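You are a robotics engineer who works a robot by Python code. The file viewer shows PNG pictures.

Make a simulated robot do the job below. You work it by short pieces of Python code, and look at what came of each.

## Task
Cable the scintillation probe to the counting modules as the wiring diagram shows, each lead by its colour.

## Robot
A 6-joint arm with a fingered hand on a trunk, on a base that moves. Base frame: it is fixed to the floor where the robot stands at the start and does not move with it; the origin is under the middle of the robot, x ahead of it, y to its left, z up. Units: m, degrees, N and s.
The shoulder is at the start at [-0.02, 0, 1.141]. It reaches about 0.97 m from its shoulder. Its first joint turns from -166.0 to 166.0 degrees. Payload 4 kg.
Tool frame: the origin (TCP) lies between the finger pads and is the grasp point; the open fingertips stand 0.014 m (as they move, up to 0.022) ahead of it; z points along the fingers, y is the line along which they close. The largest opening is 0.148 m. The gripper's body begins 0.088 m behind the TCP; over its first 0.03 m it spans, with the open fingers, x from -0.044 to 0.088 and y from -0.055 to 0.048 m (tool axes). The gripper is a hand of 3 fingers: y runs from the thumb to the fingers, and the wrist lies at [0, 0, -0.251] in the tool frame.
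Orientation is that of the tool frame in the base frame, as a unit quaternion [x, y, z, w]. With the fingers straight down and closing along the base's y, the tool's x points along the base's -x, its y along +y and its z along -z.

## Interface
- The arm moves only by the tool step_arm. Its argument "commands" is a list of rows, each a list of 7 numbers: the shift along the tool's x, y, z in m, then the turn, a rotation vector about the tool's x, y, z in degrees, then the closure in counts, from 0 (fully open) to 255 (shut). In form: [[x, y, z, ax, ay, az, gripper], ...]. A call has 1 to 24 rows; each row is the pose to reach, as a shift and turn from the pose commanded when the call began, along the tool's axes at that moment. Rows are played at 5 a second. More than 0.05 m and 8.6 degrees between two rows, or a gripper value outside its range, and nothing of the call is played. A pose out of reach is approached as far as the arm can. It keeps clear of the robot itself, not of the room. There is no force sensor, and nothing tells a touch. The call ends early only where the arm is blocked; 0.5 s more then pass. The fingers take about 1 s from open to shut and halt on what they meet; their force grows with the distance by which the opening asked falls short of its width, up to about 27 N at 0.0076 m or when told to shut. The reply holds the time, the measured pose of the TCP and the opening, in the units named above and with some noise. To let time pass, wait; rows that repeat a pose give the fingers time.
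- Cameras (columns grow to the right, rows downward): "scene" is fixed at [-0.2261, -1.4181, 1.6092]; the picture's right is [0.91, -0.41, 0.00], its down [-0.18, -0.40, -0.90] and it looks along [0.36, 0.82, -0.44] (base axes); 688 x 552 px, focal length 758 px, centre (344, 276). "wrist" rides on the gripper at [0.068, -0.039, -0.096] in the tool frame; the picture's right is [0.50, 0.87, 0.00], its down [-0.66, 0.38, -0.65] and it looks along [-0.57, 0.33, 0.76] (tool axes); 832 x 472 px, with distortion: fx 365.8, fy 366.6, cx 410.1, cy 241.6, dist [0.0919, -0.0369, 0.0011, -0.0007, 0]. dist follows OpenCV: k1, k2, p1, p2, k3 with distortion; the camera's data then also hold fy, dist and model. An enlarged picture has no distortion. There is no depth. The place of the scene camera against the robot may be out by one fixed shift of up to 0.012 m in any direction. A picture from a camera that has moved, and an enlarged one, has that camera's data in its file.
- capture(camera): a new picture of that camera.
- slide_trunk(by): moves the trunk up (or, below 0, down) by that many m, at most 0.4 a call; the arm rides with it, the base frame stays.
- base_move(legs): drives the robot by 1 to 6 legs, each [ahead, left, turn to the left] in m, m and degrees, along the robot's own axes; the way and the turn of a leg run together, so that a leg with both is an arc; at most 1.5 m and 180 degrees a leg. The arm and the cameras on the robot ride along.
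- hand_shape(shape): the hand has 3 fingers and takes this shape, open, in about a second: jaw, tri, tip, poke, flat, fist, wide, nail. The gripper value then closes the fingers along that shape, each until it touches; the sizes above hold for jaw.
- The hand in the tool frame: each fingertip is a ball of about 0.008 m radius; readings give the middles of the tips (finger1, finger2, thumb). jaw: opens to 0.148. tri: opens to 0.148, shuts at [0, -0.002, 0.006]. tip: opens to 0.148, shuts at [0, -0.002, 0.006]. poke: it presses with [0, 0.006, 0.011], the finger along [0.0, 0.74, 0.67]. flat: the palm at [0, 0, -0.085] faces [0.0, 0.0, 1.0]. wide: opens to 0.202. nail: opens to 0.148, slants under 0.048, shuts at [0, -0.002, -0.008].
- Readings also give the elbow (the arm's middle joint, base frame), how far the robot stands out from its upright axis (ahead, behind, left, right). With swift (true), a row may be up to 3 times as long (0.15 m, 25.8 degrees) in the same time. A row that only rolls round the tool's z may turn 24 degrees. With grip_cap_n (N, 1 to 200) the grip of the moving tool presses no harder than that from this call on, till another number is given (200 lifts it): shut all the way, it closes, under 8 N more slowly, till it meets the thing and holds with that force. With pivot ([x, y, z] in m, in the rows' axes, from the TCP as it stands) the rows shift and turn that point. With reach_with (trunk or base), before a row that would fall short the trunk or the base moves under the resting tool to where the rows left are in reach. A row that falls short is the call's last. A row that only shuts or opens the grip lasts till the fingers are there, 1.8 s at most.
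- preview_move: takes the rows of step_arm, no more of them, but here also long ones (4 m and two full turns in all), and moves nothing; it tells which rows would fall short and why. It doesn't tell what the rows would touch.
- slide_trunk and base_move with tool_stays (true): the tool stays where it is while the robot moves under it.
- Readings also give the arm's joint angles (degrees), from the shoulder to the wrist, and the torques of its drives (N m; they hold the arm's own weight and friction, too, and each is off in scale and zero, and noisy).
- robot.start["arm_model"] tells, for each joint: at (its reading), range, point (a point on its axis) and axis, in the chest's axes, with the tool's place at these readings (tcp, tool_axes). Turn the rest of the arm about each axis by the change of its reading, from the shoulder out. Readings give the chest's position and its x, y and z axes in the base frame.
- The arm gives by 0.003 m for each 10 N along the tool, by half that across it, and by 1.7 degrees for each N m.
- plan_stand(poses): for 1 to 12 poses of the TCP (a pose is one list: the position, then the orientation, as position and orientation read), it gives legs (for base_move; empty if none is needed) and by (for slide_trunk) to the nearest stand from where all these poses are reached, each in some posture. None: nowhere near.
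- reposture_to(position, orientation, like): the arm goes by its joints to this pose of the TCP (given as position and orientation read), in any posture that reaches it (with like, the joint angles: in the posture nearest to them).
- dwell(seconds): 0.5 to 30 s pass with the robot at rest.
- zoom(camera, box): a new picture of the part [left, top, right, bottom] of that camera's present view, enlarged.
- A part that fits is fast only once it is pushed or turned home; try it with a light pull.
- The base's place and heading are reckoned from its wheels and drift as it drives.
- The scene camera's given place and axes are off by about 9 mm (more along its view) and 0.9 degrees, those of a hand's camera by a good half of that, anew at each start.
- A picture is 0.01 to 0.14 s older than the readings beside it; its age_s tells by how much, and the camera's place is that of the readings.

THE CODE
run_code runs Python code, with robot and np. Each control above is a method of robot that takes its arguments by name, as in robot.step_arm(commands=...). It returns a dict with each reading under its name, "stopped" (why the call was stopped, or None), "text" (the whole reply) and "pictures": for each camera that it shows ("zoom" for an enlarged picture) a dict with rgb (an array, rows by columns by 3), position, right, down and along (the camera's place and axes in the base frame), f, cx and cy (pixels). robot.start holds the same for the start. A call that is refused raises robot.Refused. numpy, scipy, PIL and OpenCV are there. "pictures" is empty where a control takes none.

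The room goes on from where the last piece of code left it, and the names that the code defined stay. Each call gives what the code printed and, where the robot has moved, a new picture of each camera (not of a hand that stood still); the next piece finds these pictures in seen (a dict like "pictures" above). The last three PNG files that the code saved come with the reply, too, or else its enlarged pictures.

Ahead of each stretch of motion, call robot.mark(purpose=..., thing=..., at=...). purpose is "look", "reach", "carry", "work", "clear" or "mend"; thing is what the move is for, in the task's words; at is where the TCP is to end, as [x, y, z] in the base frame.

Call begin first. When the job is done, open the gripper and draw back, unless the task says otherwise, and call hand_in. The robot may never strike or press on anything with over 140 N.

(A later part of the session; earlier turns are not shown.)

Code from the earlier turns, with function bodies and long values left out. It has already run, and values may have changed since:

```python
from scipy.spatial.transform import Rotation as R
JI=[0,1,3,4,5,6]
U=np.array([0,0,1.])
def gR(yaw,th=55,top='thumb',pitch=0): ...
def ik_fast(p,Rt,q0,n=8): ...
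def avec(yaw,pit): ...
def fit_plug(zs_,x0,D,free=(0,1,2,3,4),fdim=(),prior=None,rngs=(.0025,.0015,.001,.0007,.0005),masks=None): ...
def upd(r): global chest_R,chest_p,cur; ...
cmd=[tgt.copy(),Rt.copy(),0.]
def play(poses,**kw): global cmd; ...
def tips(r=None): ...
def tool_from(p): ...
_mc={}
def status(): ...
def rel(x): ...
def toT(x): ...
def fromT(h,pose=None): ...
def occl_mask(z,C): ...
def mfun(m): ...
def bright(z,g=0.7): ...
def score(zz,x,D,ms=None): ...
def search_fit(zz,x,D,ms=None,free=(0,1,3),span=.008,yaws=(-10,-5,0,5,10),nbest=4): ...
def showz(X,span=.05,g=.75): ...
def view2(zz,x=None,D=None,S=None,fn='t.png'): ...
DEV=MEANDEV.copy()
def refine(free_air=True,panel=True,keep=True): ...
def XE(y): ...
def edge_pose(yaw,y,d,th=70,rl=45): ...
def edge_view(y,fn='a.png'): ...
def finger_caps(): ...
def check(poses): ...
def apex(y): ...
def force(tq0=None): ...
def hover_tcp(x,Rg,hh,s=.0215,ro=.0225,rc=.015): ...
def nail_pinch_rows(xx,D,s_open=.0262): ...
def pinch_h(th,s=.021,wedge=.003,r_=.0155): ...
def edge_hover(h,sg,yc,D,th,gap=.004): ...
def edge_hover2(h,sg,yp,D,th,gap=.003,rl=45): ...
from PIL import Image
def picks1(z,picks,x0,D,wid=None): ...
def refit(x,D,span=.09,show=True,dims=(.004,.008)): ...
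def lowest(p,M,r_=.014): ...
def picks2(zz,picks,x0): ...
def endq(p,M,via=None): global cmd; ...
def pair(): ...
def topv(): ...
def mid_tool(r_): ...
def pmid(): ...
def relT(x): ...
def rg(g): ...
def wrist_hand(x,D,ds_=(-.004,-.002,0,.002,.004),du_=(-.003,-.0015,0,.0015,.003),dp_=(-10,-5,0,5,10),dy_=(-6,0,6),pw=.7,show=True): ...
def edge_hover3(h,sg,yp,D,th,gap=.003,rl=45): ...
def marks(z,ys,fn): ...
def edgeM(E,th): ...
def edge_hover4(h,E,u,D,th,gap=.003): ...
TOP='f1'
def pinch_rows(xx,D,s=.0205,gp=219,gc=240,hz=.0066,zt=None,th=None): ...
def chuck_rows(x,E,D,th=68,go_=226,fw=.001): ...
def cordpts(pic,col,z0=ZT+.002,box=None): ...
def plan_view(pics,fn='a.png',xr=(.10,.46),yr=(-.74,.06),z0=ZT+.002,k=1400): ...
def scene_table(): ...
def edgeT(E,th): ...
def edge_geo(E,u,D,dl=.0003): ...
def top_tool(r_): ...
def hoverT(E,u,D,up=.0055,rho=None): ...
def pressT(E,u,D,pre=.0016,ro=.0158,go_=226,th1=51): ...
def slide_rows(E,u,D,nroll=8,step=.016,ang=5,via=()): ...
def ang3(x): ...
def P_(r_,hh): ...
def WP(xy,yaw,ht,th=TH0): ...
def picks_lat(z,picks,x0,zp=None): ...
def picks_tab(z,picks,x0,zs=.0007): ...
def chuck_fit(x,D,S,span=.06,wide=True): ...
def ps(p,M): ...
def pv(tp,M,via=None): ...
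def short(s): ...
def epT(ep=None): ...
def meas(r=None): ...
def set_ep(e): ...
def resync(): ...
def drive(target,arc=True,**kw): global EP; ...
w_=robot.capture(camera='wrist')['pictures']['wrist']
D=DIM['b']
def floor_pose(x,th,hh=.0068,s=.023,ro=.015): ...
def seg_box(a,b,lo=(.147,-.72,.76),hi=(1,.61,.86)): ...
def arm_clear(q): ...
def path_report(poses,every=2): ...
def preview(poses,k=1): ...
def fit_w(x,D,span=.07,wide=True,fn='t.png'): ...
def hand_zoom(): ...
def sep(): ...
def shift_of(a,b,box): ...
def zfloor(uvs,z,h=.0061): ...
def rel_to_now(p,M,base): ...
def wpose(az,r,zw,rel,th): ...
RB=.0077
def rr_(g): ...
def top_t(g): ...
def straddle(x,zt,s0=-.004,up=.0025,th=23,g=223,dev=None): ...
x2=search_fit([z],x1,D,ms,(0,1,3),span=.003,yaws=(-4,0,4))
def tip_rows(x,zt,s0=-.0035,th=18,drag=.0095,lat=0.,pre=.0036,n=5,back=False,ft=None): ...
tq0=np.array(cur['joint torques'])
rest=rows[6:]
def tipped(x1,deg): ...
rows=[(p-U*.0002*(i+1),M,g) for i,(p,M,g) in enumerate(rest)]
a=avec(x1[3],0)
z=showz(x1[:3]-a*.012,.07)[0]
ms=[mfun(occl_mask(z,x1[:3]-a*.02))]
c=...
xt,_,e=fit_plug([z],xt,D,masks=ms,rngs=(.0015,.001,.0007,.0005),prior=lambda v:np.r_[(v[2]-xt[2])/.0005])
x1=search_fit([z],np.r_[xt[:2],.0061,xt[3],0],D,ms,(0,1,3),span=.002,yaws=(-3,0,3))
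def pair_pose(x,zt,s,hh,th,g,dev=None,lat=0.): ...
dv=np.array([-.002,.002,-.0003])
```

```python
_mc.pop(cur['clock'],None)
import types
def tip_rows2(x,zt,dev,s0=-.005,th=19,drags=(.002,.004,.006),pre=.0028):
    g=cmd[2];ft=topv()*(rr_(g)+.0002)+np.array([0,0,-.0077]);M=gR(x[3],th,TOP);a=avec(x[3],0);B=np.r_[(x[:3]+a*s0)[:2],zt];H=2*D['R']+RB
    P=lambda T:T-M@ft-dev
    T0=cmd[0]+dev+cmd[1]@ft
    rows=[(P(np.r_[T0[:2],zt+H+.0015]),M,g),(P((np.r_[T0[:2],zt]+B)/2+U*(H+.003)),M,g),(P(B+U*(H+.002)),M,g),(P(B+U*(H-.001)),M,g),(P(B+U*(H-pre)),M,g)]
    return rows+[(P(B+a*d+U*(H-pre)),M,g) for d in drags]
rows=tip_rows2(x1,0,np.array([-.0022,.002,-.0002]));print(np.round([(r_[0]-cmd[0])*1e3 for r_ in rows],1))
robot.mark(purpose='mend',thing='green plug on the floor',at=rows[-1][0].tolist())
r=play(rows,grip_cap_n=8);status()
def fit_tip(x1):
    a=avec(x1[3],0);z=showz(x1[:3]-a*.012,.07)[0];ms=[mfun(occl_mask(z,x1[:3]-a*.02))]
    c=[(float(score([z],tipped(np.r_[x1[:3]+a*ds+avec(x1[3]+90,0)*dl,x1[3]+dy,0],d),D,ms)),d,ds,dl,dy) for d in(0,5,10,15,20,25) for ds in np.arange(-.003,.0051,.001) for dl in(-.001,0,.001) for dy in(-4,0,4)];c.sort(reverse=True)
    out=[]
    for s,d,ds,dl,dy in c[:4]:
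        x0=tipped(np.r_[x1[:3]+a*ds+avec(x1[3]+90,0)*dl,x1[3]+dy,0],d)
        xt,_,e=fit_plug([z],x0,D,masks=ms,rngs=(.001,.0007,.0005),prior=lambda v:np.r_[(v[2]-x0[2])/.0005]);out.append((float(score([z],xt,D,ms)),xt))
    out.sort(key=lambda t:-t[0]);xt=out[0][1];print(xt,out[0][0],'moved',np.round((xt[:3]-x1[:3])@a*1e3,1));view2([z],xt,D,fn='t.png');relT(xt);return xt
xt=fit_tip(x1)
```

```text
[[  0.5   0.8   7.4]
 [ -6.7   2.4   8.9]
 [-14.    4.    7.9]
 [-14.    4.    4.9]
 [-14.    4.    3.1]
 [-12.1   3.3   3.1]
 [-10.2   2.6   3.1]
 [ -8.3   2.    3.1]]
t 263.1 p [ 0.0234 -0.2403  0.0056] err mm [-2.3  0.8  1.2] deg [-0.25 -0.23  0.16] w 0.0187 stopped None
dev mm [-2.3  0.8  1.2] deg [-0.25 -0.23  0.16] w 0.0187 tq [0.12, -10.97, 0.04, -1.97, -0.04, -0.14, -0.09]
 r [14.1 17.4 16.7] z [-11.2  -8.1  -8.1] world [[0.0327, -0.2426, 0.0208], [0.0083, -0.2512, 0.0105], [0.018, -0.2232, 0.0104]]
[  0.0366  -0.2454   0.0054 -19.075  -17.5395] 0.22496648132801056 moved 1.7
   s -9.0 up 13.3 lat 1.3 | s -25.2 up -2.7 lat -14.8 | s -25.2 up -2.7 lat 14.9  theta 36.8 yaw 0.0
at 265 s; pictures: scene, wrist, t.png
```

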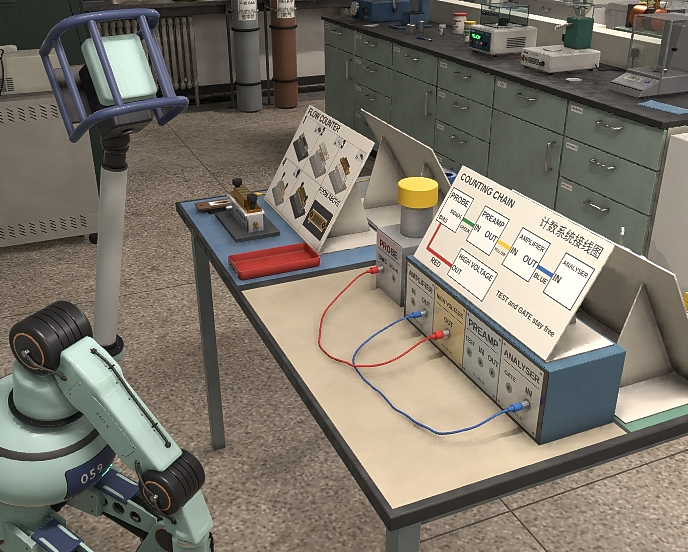

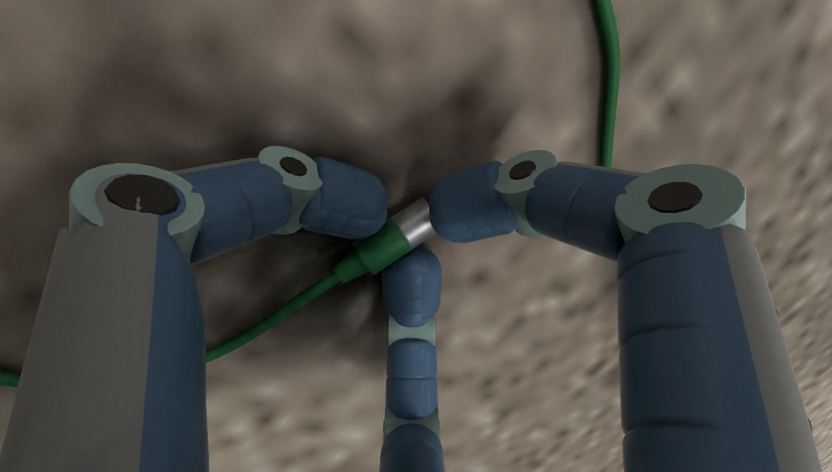

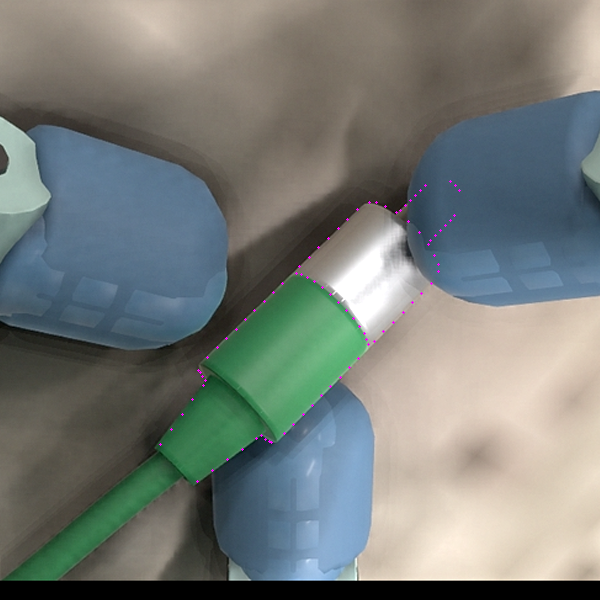

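```python
zt_prev=None
w_=robot.capture(camera='wrist');print({k:w_[k] for k in('clock','fingertips','position','joint torques')});upd(w_)
xt2=fit_tip(x1)
```

```text
Traceback (most recent call last):
  File "code220", line 2, in <module>
    w_=robot.capture(camera='wrist');print({k:w_[k] for k in('clock','fingertips','position','joint torques')});upd(w_)
                                              ~~^^^
KeyError: 'clock'
at 265 s; pictures: none, as the robot has not moved
```

```python
print(w_.keys(),w_['text'][:300])
xt2=fit_tip(x1);print(tool_from(w_['pictures']['wrist'])[0],meas()[0])
```

```text
dict_keys(['stopped', 'text', 'taken', 'pictures']) taken
[  0.0313  -0.2435   0.0057 -26.7615  -9.1071] 0.15255533158779144 moved -4.0
   s -1.5 up 14.9 lat -2.6 | s -17.6 up -2.6 lat -17.2 | s -21.4 up 4.4 lat 11.3  theta 28.5 yaw 7.6
[ 0.0237 -0.2391  0.0035] [ 0.0234 -0.2403  0.0056]
at 265 s; pictures: t.png
```

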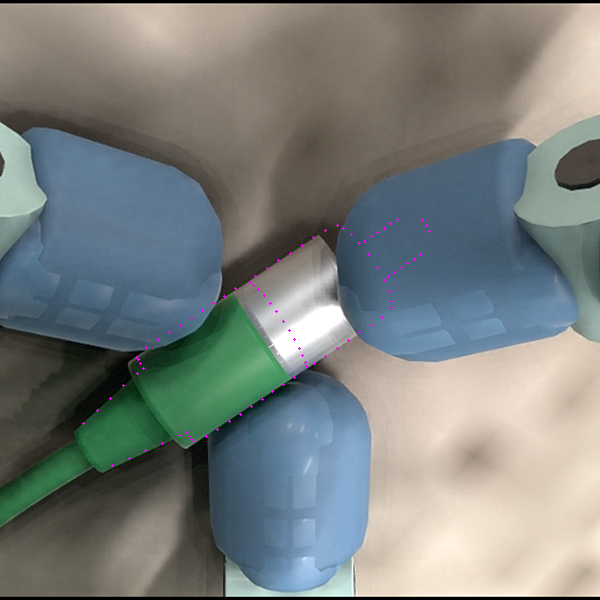

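```python
_mc.pop(cur['clock'],None);print(meas()[0]-cmd[0])
x0=x1.copy();x0[:3]-=avec(x1[3],0)*.007
z=showz(x0[:3]-avec(x0[3],0)*.012,.07)[0];ms=[mfun(occl_mask(z,x0[:3]-avec(x0[3],0)*.02))]
x2=search_fit([z],x0,D,ms,(0,1,3),span=.005,yaws=(-6,-3,0,3));rel(x2);view2([z],x2,D)
```

```text
[-0.0021  0.002  -0.0009]
fit [  0.0298  -0.2426   0.0061 -20.6468   0.    ] score 0.222
  s 2.7 dist 12.8 up 12.6
  s -17.2 dist 14.5 up 2.2
  s -17.9 dist 15.4 up 2.3
at 265 s; pictures: t.png
```

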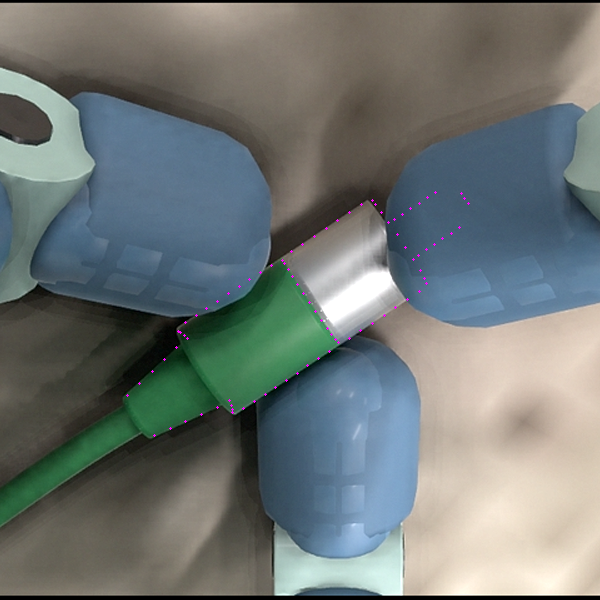

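```python
x1=x2.copy();dv=np.array([-.002,.002,-.0002])
rows=[pair_pose(x1,0,-.018,.0105,24,223,dv),pair_pose(x1,0,-.0225,.0105,28.5,223,dv),pair_pose(x1,0,-.024,.0080,28.5,223,dv),pair_pose(x1,0,-.0238,.0070,28.5,223,dv)]
rows+=[(rows[-1][0],rows[-1][1],237)]
robot.mark(purpose='mend',thing='green plug on the floor',at=rows[-1][0].tolist())
r=play(rows,grip_cap_n=5);status();print(cur['joint angles'],sep())
xa,z=fit_w(x1,D,fn='t.png');h0=toT(xa);hz0=hand_zoom()
```

```text
t 266.8 p [ 0.0188 -0.2381  0.0056] err mm [-1.1  2.   1.1] deg [-0.02 -0.14  0.2 ] w 0.0157 stopped None
dev mm [-1.1  2.   1.1] deg [-0.02 -0.14  0.2 ] w 0.0157 tq [0.58, -10.89, -0.09, -0.69, -0.1, -0.48, -0.13]
 r [12.4 13.8 14.7] z [-10.9  -8.9  -9. ] world [[0.0241, -0.24, 0.0211], [0.0051, -0.2459, 0.0102], [0.0131, -0.2225, 0.01]]
[2.2, 117.5, 0.0, 54.6, -28.7, -34.0, 54.9] 24.74
fit [  0.0302  -0.2426   0.0059 -22.7378   0.5117] 0.212
   s -6.5 up 15.2 lat -1.0 | s -21.9 up 3.6 lat -13.0 | s -23.6 up 5.1 lat 11.6  theta 28.1 yaw 2.3
at 267 s; pictures: scene, wrist, t.png
```

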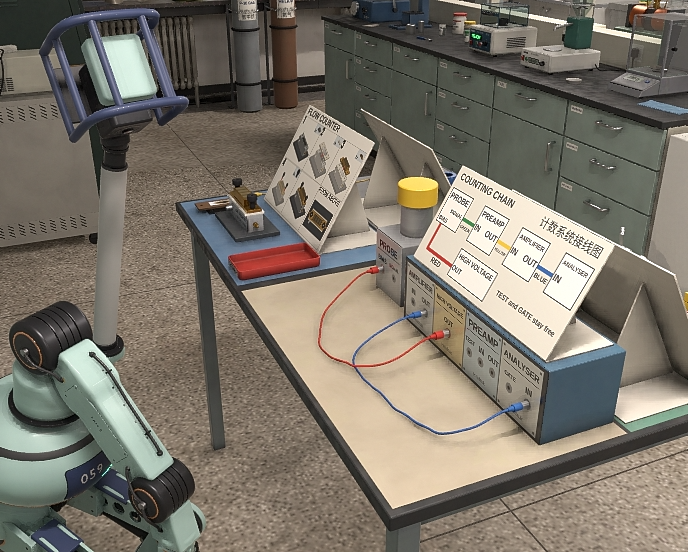

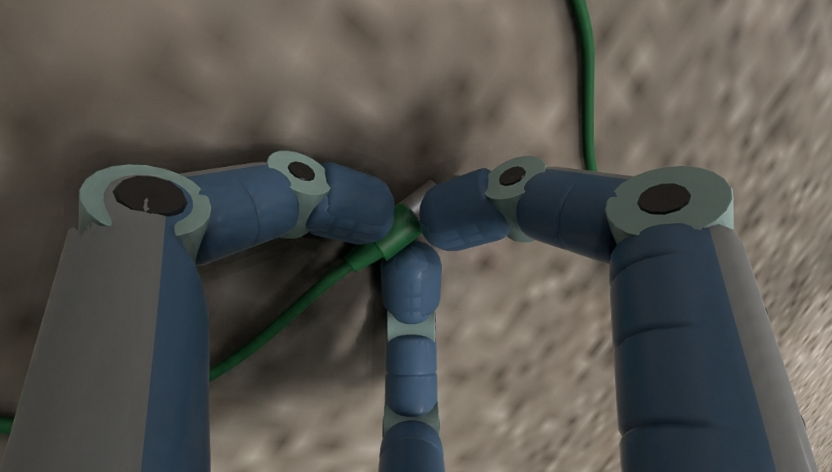

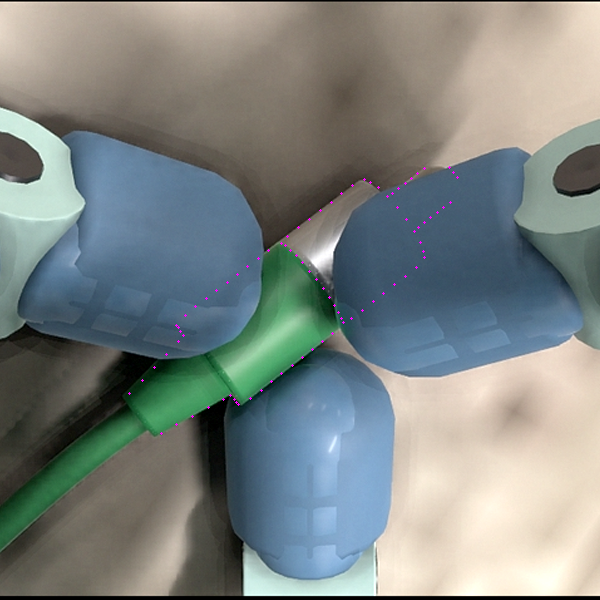

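```python
def pivot_pose(P,yaw,th,g=None,dev=np.zeros(3),r_=.0142):
    M=gR(yaw,th,TOP);return np.array(P)-M@mid_tool(r_)-dev,M,cmd[2] if g is None else g
P0=cmd[0]+cmd[1]@mid_tool(.0142);yw=x1[3]
rows=[pivot_pose(P0+U*.007,yw,30.5),pivot_pose(P0+U*.016,yw,34),pivot_pose(P0+U*.026,yw,38)];check(rows)
robot.mark(purpose='mend',thing='green lead: lift from the floor',at=rows[-1][0].tolist())
r=play(rows,grip_cap_n=5);status();print(sep());hz1=hand_zoom()
xb=wrist_hand(fromT(h0),D,dp_=(-20,-15,-10,-5,0,5));h1=toT(xb)
Image.fromarray(np.vstack([bright({'rgb':hz0})['rgb'],bright({'rgb':hz1})['rgb']])).save('t.png')
```

```text
end q [  5. 117.  60. -30. -48.  53.] margin [159.   1.  54. 134.  67. 118.] min|j6| 37.0 max step 6.0
t 267.6 p [ 0.018  -0.2385  0.0093] err mm [ -2.4   1.9 -22.9] deg [2.93 7.96 0.22] w 0.0124 stopped None
dev mm [ -2.4   1.9 -22.9] deg [2.93 7.96 0.22] w 0.0124 tq [0.69, -10.79, 0.02, -1.32, -0.2, -0.6, -0.01]
 r [11.4 13.  15.3] z [-10.2  -8.8  -7.7] world [[0.0229, -0.2393, 0.0238], [0.0051, -0.2461, 0.0141], [0.0132, -0.2224, 0.0124]]
25.11
in hand [  0.0307  -0.2427   0.0064 -19.3088  -3.2296] score 0.195
   s -9.4 up 16.9 lat 1.2 | s -23.4 up 6.8 lat -11.4 | s -23.5 up 4.3 lat 13.5  theta 32.8 yaw -1.1
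at 268 s; pictures: scene, wrist, a.png, t.png
```

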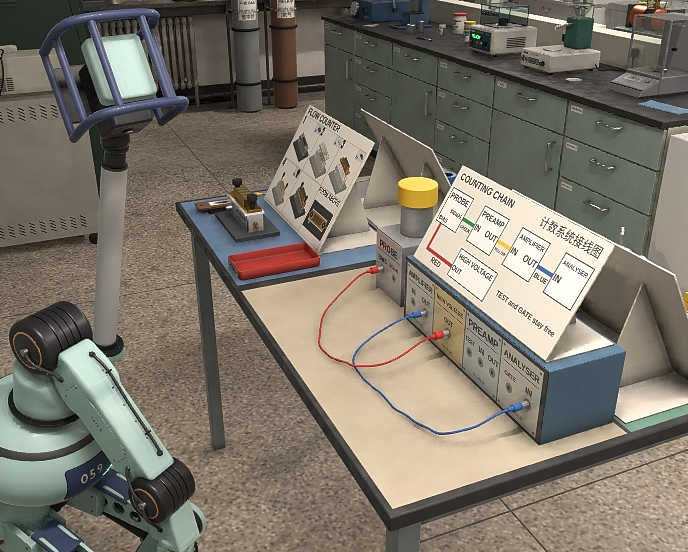

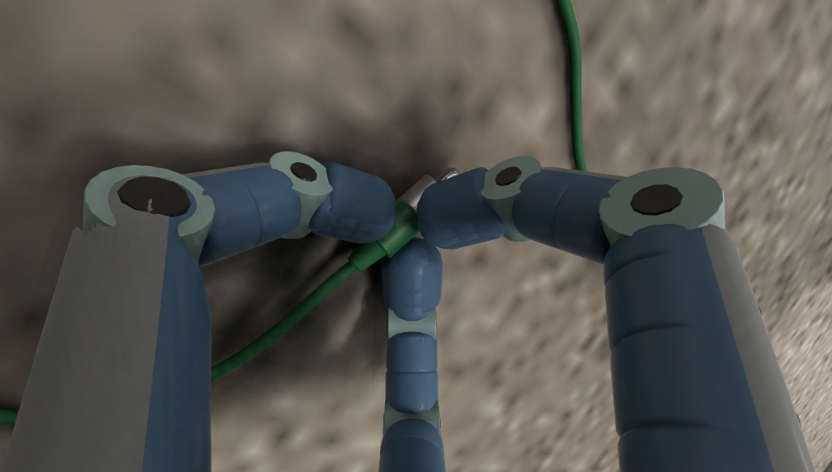

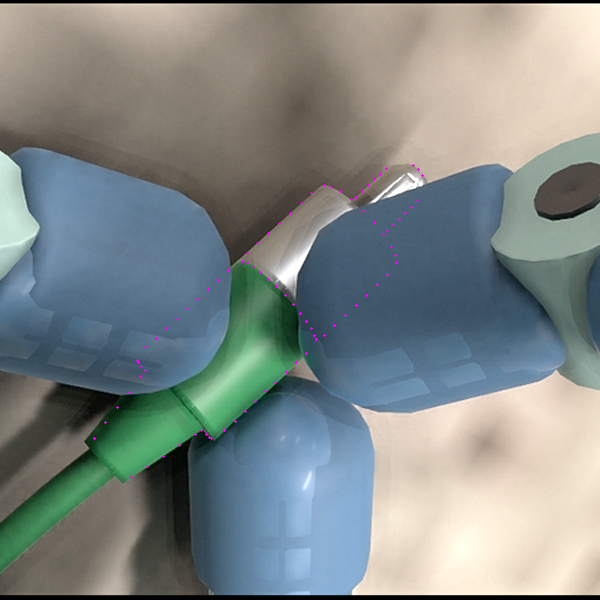

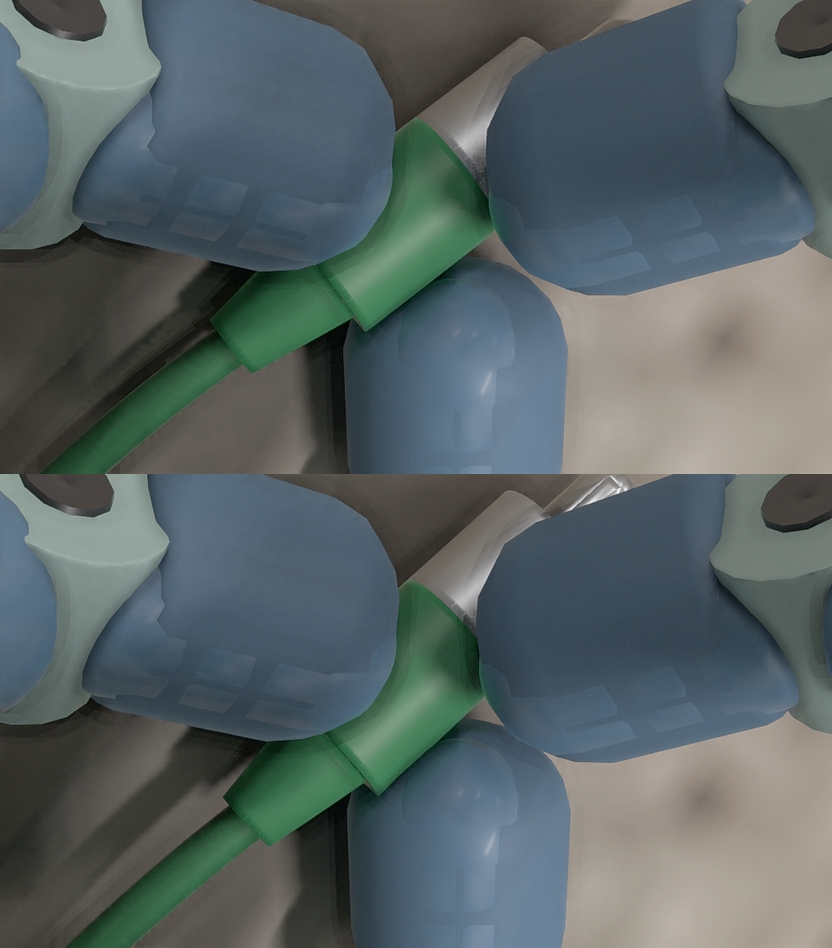

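```python
print(cur['text'][:900]);print(rows[0][0],meas()[0],cur['position'])
print(robot.preview_move(commands=[[0,0,0,0,0,0,237]])['text'])
print(tips())
```

```text
clock: 267.6
position: [0.0189, -0.2395, 0.0098]
orientation: [0.963, 0.081, 0.231, 0.109]
grip_width: 0.0124
shape: nail
fingertips: [[0.0103, 0.0048, -0.0102], [-0.0109, 0.0071, -0.0088], [0.0004, -0.0153, -0.0077]]
joint angles: [2.5, 117.1, 0.0, 55.9, -28.4, -35.9, 54.2]
joint torques: [0.69, -10.79, 0.02, -1.32, -0.2, -0.6, -0.01]
elbow: [-0.0909, -0.1975, 0.5753]
out of reach, approached as far as the arm can: row 2 (row 2: the arm would meet the robot's body; short by 0.012 m and 4.0 degrees)
joints allow a turn about the tool's z of: [0.0, 0.0]
trunk travel left (down, up): [0.0, 0.317]
robot x, y, heading: [-0.2306, 0.0041, -51.0]
stands out: [0.386, 0.307, 0.35, 0.26]
chest position: [-0.2595, 0.0353, 0.8574]
chest axes: [[0.6062, -0.7575, -0.2421], [0.7808, 0.6248, 0.0], [0.1513, -0.189, 0.9703]]
[ 0.02   -0.2402  0.0119] [ 0.018  -0.2385  0.0093] [0.0189, -0.2395, 0.0098]
every row is in reach
fingertips at the last pose, as now bent (base frame): [[0.024, -0.24, 0.025], [0.007, -0.246, 0.014], [0.014, -0.223, 0.014]]
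[[ 0.0229 -0.2393  0.0238]
 [ 0.0051 -0.2461  0.0141]
 [ 0.0132 -0.2224  0.0124]]
at 268 s; pictures: scene, wrist
```

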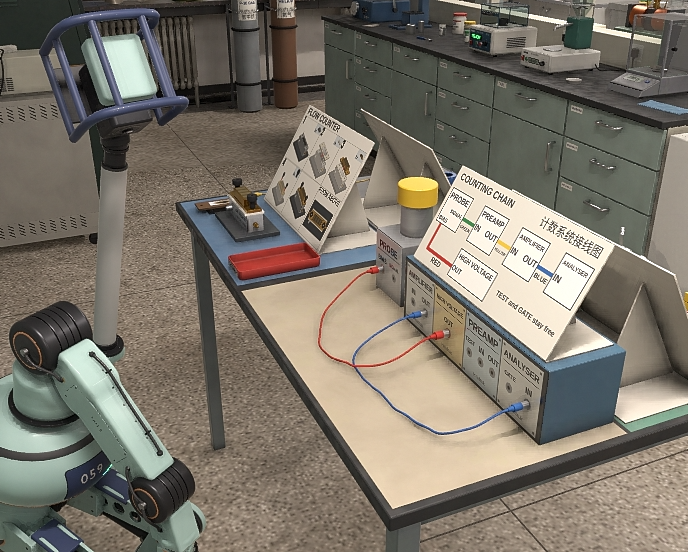

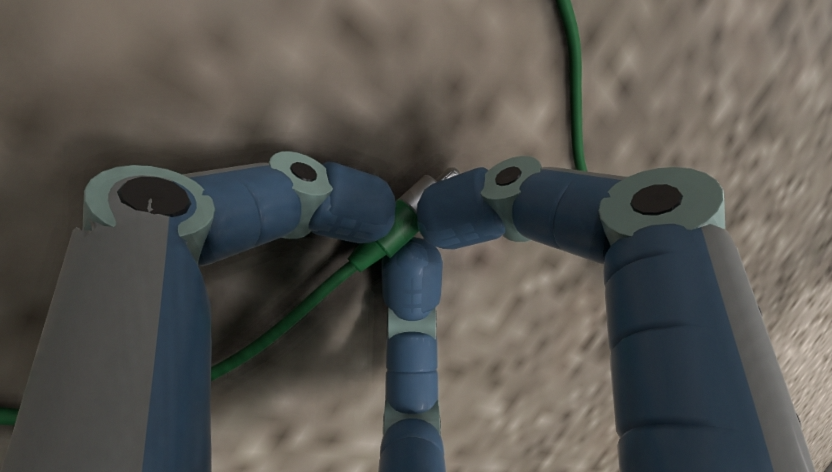

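```python
f=np.array(cur['fingertips']);print(rows[0][0]+f@rows[0][1].T)
p,M=meas();print(np.degrees(R.from_matrix(M@rows[0][1].T).as_rotvec()))
def cmd_from_preview():
    # commanded pose, from the preview's fingertip report at several lever arms
    import re
    f=np.array(cur['fingertips']);out=[];rs=np.random.RandomState(0)
    sh=[rs.uniform(-.002,.002,3) for i in range(14)]
    for s in sh:
        t=robot.preview_move(commands=[list(s)+[0,0,0,cmd[2]]])['text'];m=re.search(r'\(base frame\): (\[\[.*\]\])',t);out.append(np.array(eval(m.group(1))))
    M=meas()[1];Qe,te=epT();return np.mean([(Qe@o.T).T+te-(f+s)@M.T for o,s in zip(out,sh)],axis=(0,1))
pc=cmd_from_preview();print(pc,rows[0][0])
```

```text
[[ 0.0247 -0.2409  0.0264]
 [ 0.007  -0.2477  0.0164]
 [ 0.0152 -0.224   0.0148]]
[0.2988 0.9335 0.2244]
[ 0.0191 -0.2391  0.0102] [ 0.02   -0.2402  0.0119]
at 268 s; pictures: scene, wrist
```

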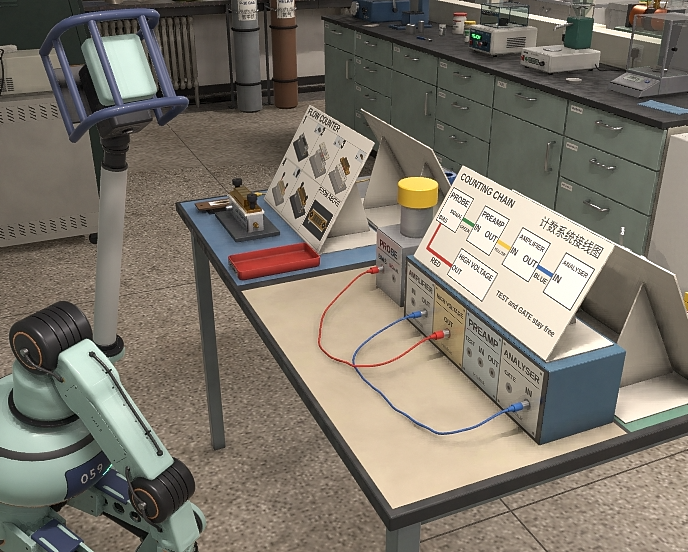

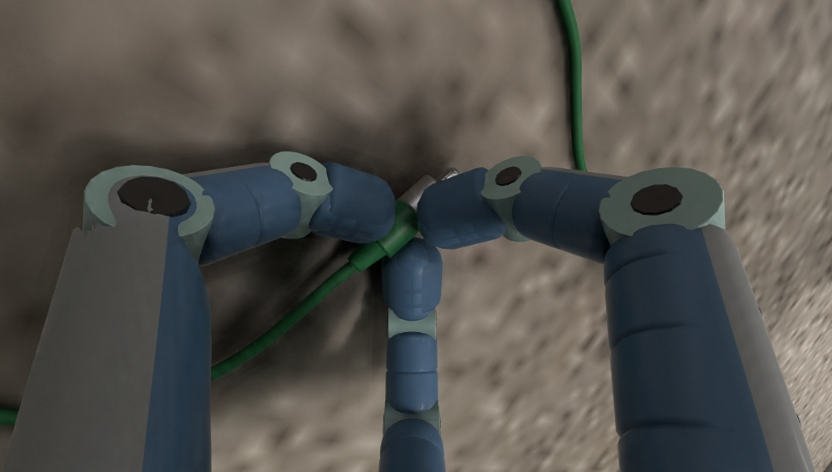

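```python
cmd[0]=pc.copy();cmd[1]=meas()[1];dv=DEV.copy()
x1=np.array([.0305,-.2427,.0061,-21,0])
rows=[pair_pose(x1,0,-.0235,.0115,28.5,223,dv),pair_pose(x1,0,-.019,.0115,24,223,dv),pair_pose(x1,0,-.0145,.011,19,223,dv)];preview(rows)
robot.mark(purpose='mend',thing='green plug on the floor',at=rows[-1][0].tolist())
r=play(rows,grip_cap_n=6);status()
z=showz(x1[:3]-avec(x1[3],0)*.012,.07)[0];ms=[mfun(occl_mask(z,x1[:3]-avec(x1[3],0)*.02))]
x2=search_fit([z],x1,D,ms,(0,1,3),span=.004,yaws=(-6,-3,0,3,6));rel(x2);view2([z],x2,D)
```

```text
3 every row is in reach
fingertips at the last pose, as now bent (base frame): [[0.035, -0.244, 0.02], [0.016, -0.25, 0.013], [0.024, -0.226, 0.012]]
t 268.6 p [ 0.0276 -0.2399  0.0071] err mm [-0.5  2.3  0.6] deg [ 0.09 -0.26 -0.14] w 0.0184 stopped None
dev mm [-0.5  2.3  0.6] deg [ 0.09 -0.26 -0.14] w 0.0184 tq [0.03, -12.03, 0.13, -1.41, -0.07, -0.38, -0.13]
 r [15.8 16.4 16.3] z [-9.  -7.7 -8. ] world [[0.0386, -0.2444, 0.0208], [0.0133, -0.2501, 0.0119], [0.024, -0.2228, 0.0123]]
fit [  0.0339  -0.2421   0.0061 -15.3294   0.    ] score 0.231
  s 5.2 dist 14.8 up 14.7
  s -17.7 dist 14.3 up 5.8
  s -14.7 dist 17.2 up 6.2
at 269 s; pictures: scene, wrist, t.png
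```

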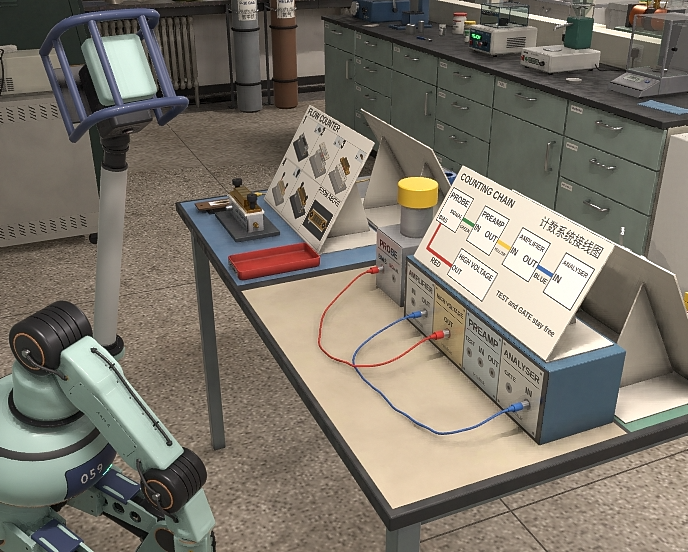

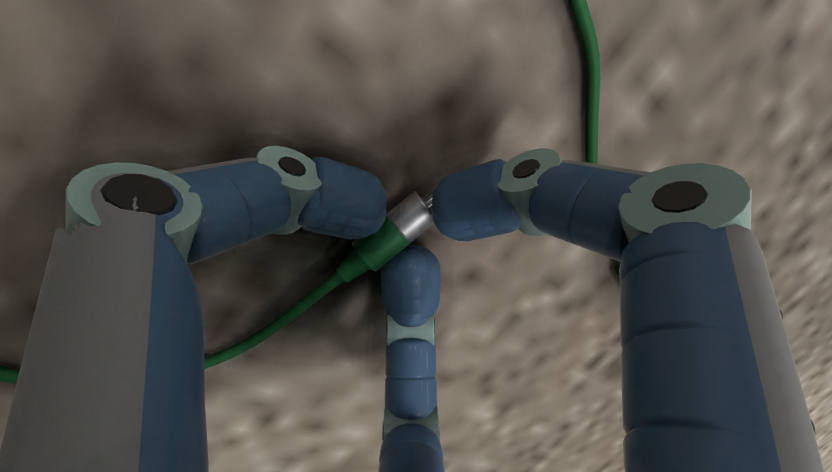

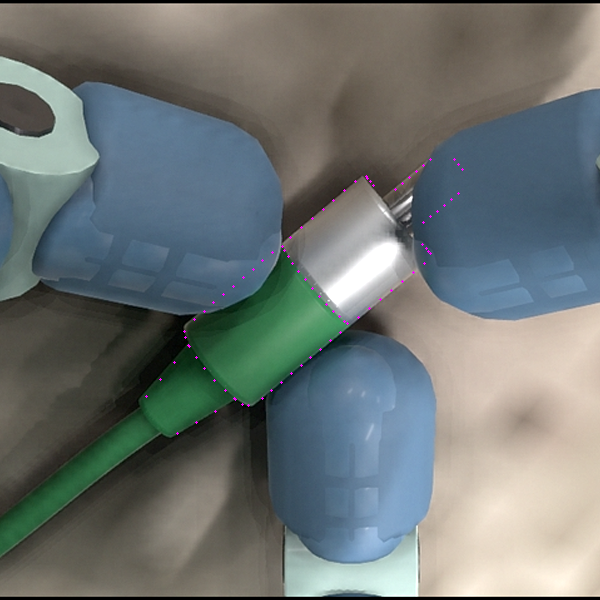

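```python
x1=x2.copy();dv=np.array([-.0012,.0018,.0002])
rows=[pair_pose(x1,0,-.0140,.0115,18,223,dv),pair_pose(x1,0,-.0140,.0090,16.5,223,dv),pair_pose(x1,0,-.0140,.0072,16,223,dv)];preview(rows)
r=play(rows,grip_cap_n=6);status();xt=fit_tip(x1)
```

```text
3 every row is in reach
fingertips at the last pose, as now bent (base frame): [[0.044, -0.246, 0.015], [0.018, -0.255, 0.008], [0.025, -0.225, 0.008]]
t 269.6 p [ 0.0305 -0.2423  0.0013] err mm [-1.   0.7 -0.7] deg [-0.3  -0.31 -0.15] w 0.0191 stopped None
dev mm [-1.   0.7 -0.7] deg [-0.3  -0.31 -0.15] w 0.0191 tq [0.34, -11.09, -0.01, -2.12, -0.13, -0.18, -0.05]
 r [17.  17.4 16.3] z [-8.5 -7.9 -8. ] world [[0.0439, -0.2463, 0.0143], [0.0167, -0.2544, 0.0066], [0.0255, -0.2257, 0.0069]]
[  0.0315  -0.2445   0.0048 -25.0044  -2.0496] 0.25960680842399597 moved -1.7
   s 11.6 up 10.4 lat -1.3 | s -9.3 up -5.6 lat -14.3 | s -13.4 up 8.0 lat 12.2  theta 18.5 yaw 9.5
at 270 s; pictures: scene, wrist, t.png
```

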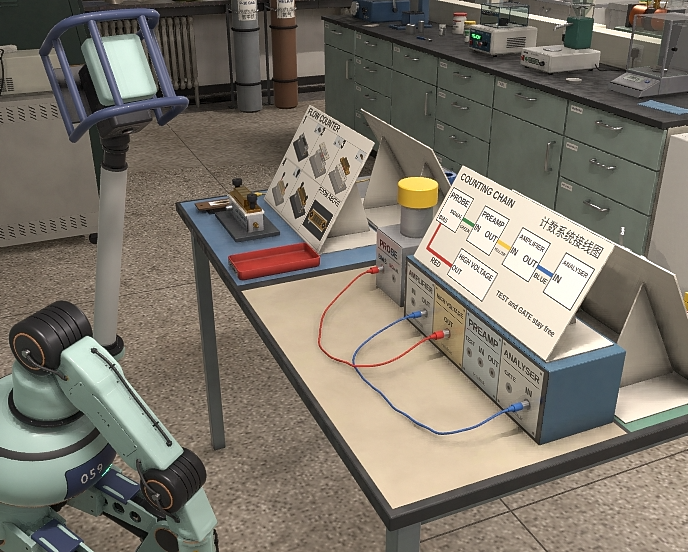

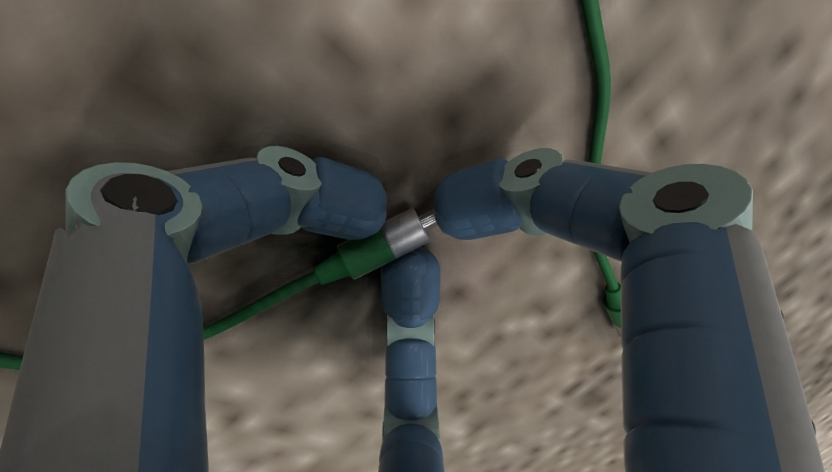

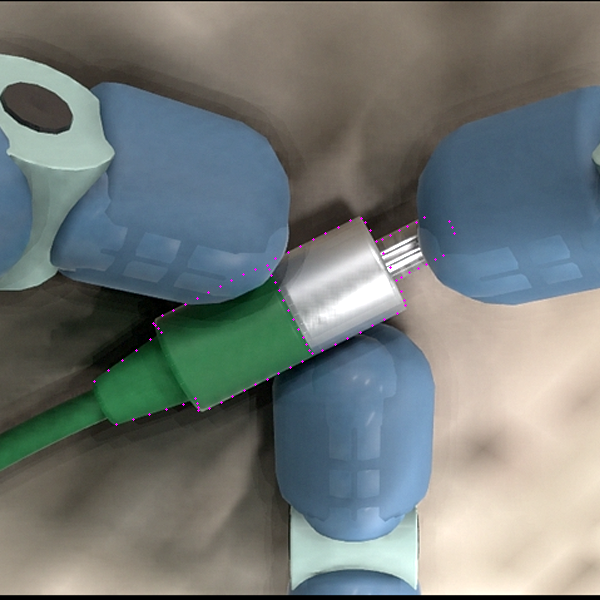

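```python
x1=np.r_[xt[:3],-23.5,0];dv=np.array([-.0012,.001,-.0004])
rows=[pair_pose(x1,-.0012,-.0140,.0088,19,223,dv),pair_pose(x1,-.0012,-.0140,.0070,19,223,dv)];rows+=[(rows[-1][0],rows[-1][1],236)];preview(rows)
r=play(rows,grip_cap_n=6);status();print(sep())
xa,z=fit_w(x1,D,fn='t.png');h0=toT(xa);hz0=hand_zoom()
```

```text
3 every row is in reach
fingertips at the last pose, as now bent (base frame): [[0.041, -0.25, 0.015], [0.014, -0.254, 0.007], [0.026, -0.226, 0.008]]
Traceback (most recent call last):
  File "code229", line 3, in <module>
    r=play(rows,grip_cap_n=6);status();print(sep())
  File "code20", line 52, in play
    r=robot.step_arm(commands=rows,**kw);upd(r);cmd=[np.array(ch[-1][0]),ch[-1][1],ch[-1][2]]
Refused: row 1 steps farther than a row can; nothing moved
at 270 s; pictures: scene, wrist
```

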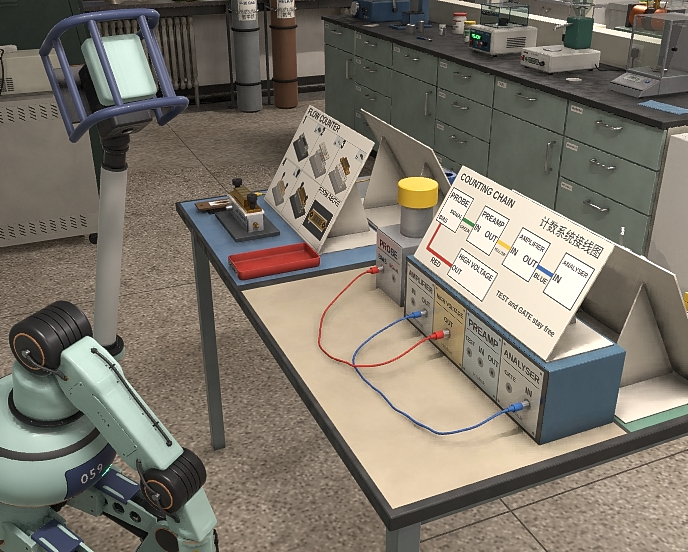

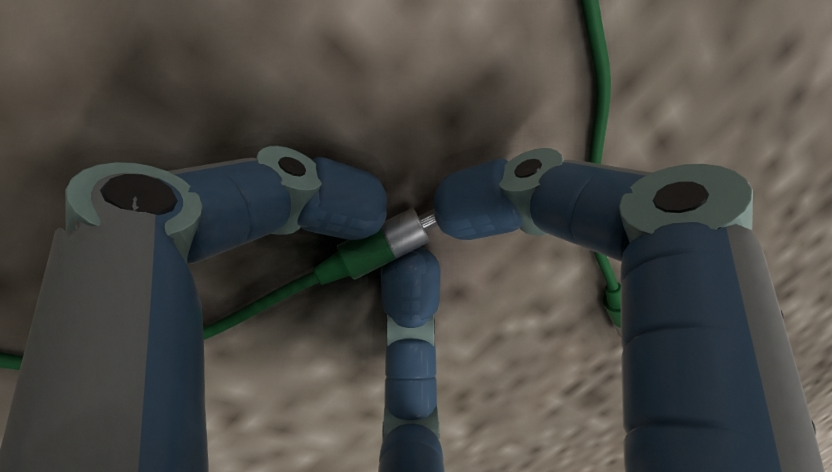

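```python
xh=x1.copy();xh[3]=-20.5
rows=[pair_pose(xh,-.0012,-.0135,.0088,18.5,223,dv),pair_pose(x1,-.0012,-.0140,.0070,19,223,dv)];rows+=[(rows[-1][0],rows[-1][1],236)]
r=play(rows,grip_cap_n=6);status();print(sep())
xa,z=fit_w(x1,D,fn='t.png');h0=toT(xa);hz0=hand_zoom()
```

```text
t 271.2 p [ 0.0284 -0.2438  0.0009] err mm [-1.2  0.2 -0.8] deg [-0.05 -0.43 -0.18] w 0.0143 stopped None
dev mm [-1.2  0.2 -0.8] deg [-0.05 -0.43 -0.18] w 0.0143 tq [0.43, -11.43, -0.08, -1.38, -0.06, -0.28, -0.11]
 r [11.7 13.1 13.9] z [ -9.9 -10.2  -9.8] world [[0.0355, -0.2471, 0.0141], [0.0154, -0.251, 0.0085], [0.0251, -0.2288, 0.0081]]
24.23
fit [  0.0326  -0.2426   0.0048 -19.5062  -4.4016] 0.135
   s 3.4 up 10.0 lat -1.6 | s -13.6 up 4.9 lat -13.0 | s -11.9 up 0.6 lat 10.8  theta 23.8 yaw -4.1
at 271 s; pictures: scene, wrist, t.png
```

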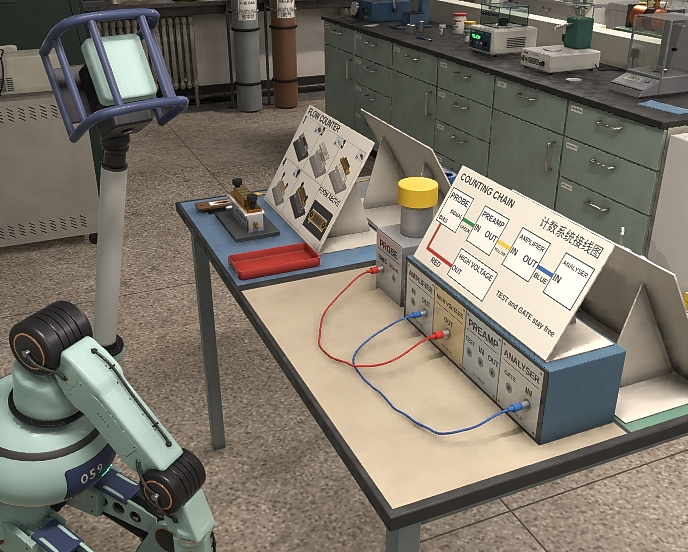

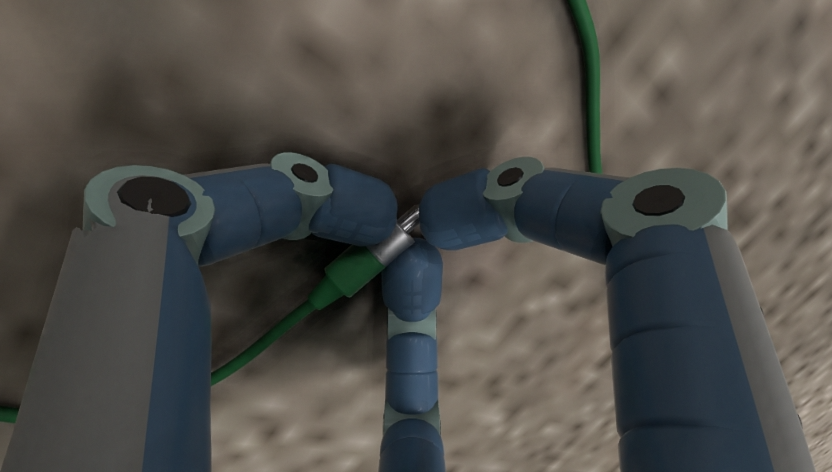

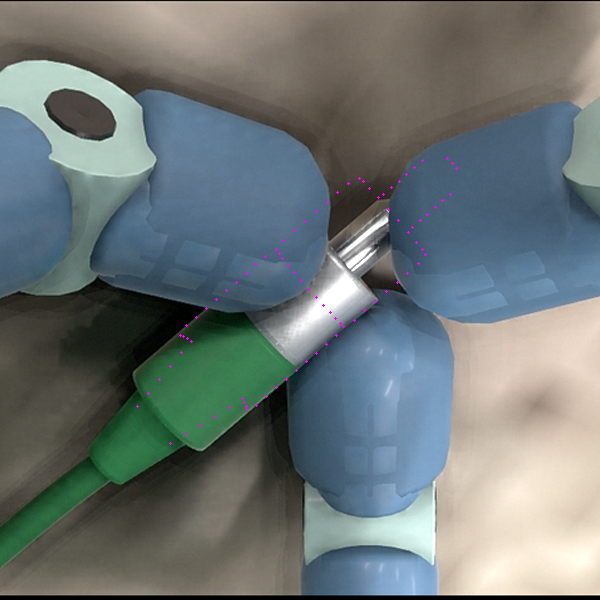

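```python
x0=x1.copy();x0[:3]-=avec(x1[3],0)*.007
zz_=showz(x0[:3]-avec(x0[3],0)*.014,.06)[0];ms=[mfun(occl_mask(zz_,x0[:3]-avec(x0[3],0)*.022))]
c=[]
for ds in np.arange(-.003,.0031,.001):
  for dl in(-.001,0,.001):
    for dz in(-.001,0,.001,.002):
      for pit in(-20,-15,-10,-5,0,5):
        for dy in(-6,-3,0,3,6):
            xx=np.r_[x0[:3]+avec(x0[3],0)*ds+avec(x0[3]+90,0)*dl+U*dz,x0[3]+dy,pit];c.append((score([zz_],xx,D,ms),xx))
c.sort(key=lambda t:-t[0]);out=[]
for s,xx0 in c[:8]:
    xx,_,e=fit_plug([zz_],xx0,D,masks=ms,rngs=(.001,.0007,.0005));out.append((float(score([zz_],xx,D,ms)),xx))
out.sort(key=lambda t:-t[0])
for s,xx in out[:5]:print(round(s,3),xx)
xa=out[0][1];relT(xa);rel(xa);view2([zz_],xa,D);Image.fromarray(bright({'rgb':hz0})['rgb']).save('a.png')
```

```text
0.249 [  0.0252  -0.2407   0.0042 -21.8548  -8.0381]
0.249 [  0.0253  -0.2408   0.0042 -21.1512  -6.9094]
0.248 [  0.0252  -0.2407   0.0042 -21.9842  -8.2574]
0.246 [  0.0254  -0.2407   0.0043 -20.8744  -6.4273]
0.245 [  0.0254  -0.2407   0.0045 -20.6587  -6.1633]
   s 10.4 up 11.6 lat -1.4 | s -5.8 up 4.4 lat -12.9 | s -5.0 up 2.4 lat 11.2  theta 27.5 yaw -1.8
  s 10.4 dist 11.6 up 11.3
  s -5.8 dist 13.6 up 3.5
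  s -5.0 dist 11.5 up 3.2
at 271 s; pictures: t.png, a.png
```

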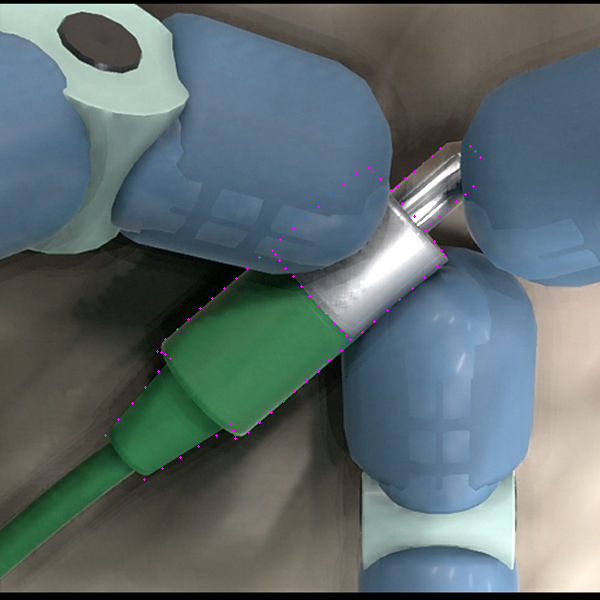

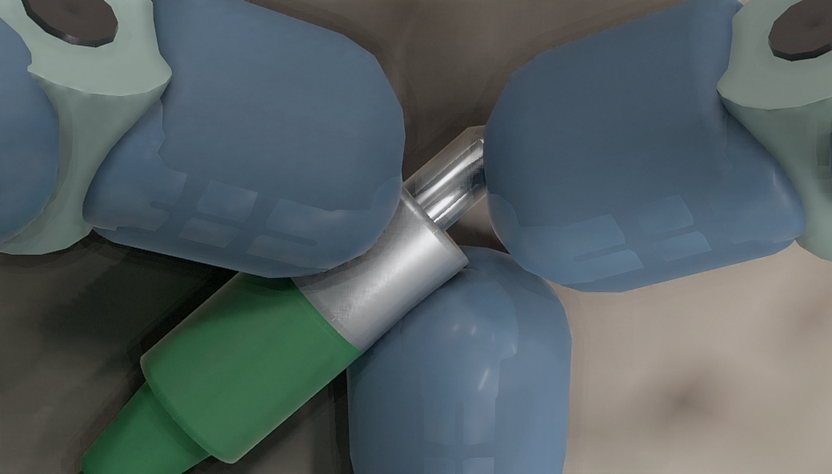

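```python
x1=np.array([.0250,-.2406,.0049,-21.5,0]);dv=np.array([-.0012,.0006,-.0004])
rows=[pair_pose(x1,-.0012,-.0075,.0105,22,222,dv),pair_pose(x1,-.0012,-.0135,.0115,23,222,dv),pair_pose(x1,-.0012,-.0178,.0105,23,222,dv),pair_pose(x1,-.0012,-.0178,.0080,23,222,dv)];preview(rows)
r=play(rows,grip_cap_n=6);status()
z=showz(x1[:3]-avec(x1[3],0)*.012,.07)[0];ms=[mfun(occl_mask(z,x1[:3]-avec(x1[3],0)*.02))]
x2=search_fit([z],x1,D,ms,(0,1,3),span=.005,yaws=(-6,-3,0,3,6));rel(x2);view2([z],x2,D)
```

```text
4 every row is in reach
fingertips at the last pose, as now bent (base frame): [[0.026, -0.241, 0.018], [0.007, -0.246, 0.011], [0.015, -0.223, 0.009]]
t 272.7 p [ 0.0204 -0.2363  0.0045] err mm [0.5 2.3 1.1] deg [ 0.01  0.1  -0.09] w 0.0182 stopped None
dev mm [0.5 2.3 1.1] deg [ 0.01  0.1  -0.09] w 0.0182 tq [1.14, -11.01, 0.02, -0.83, -0.03, -0.2, -0.12]
 r [16.1 15.9 17.4] z [-9.5 -8.2 -9.5] world [[0.0307, -0.2405, 0.0196], [0.0054, -0.2451, 0.0089], [0.0152, -0.218, 0.01]]
fit [  0.0236  -0.2375   0.0049 -16.1073   0.    ] score 0.161
  s 7.6 dist 14.7 up 14.7
  s -15.5 dist 12.9 up 4.0
  s -13.5 dist 17.2 up 5.1
at 273 s; pictures: scene, wrist, t.png
```

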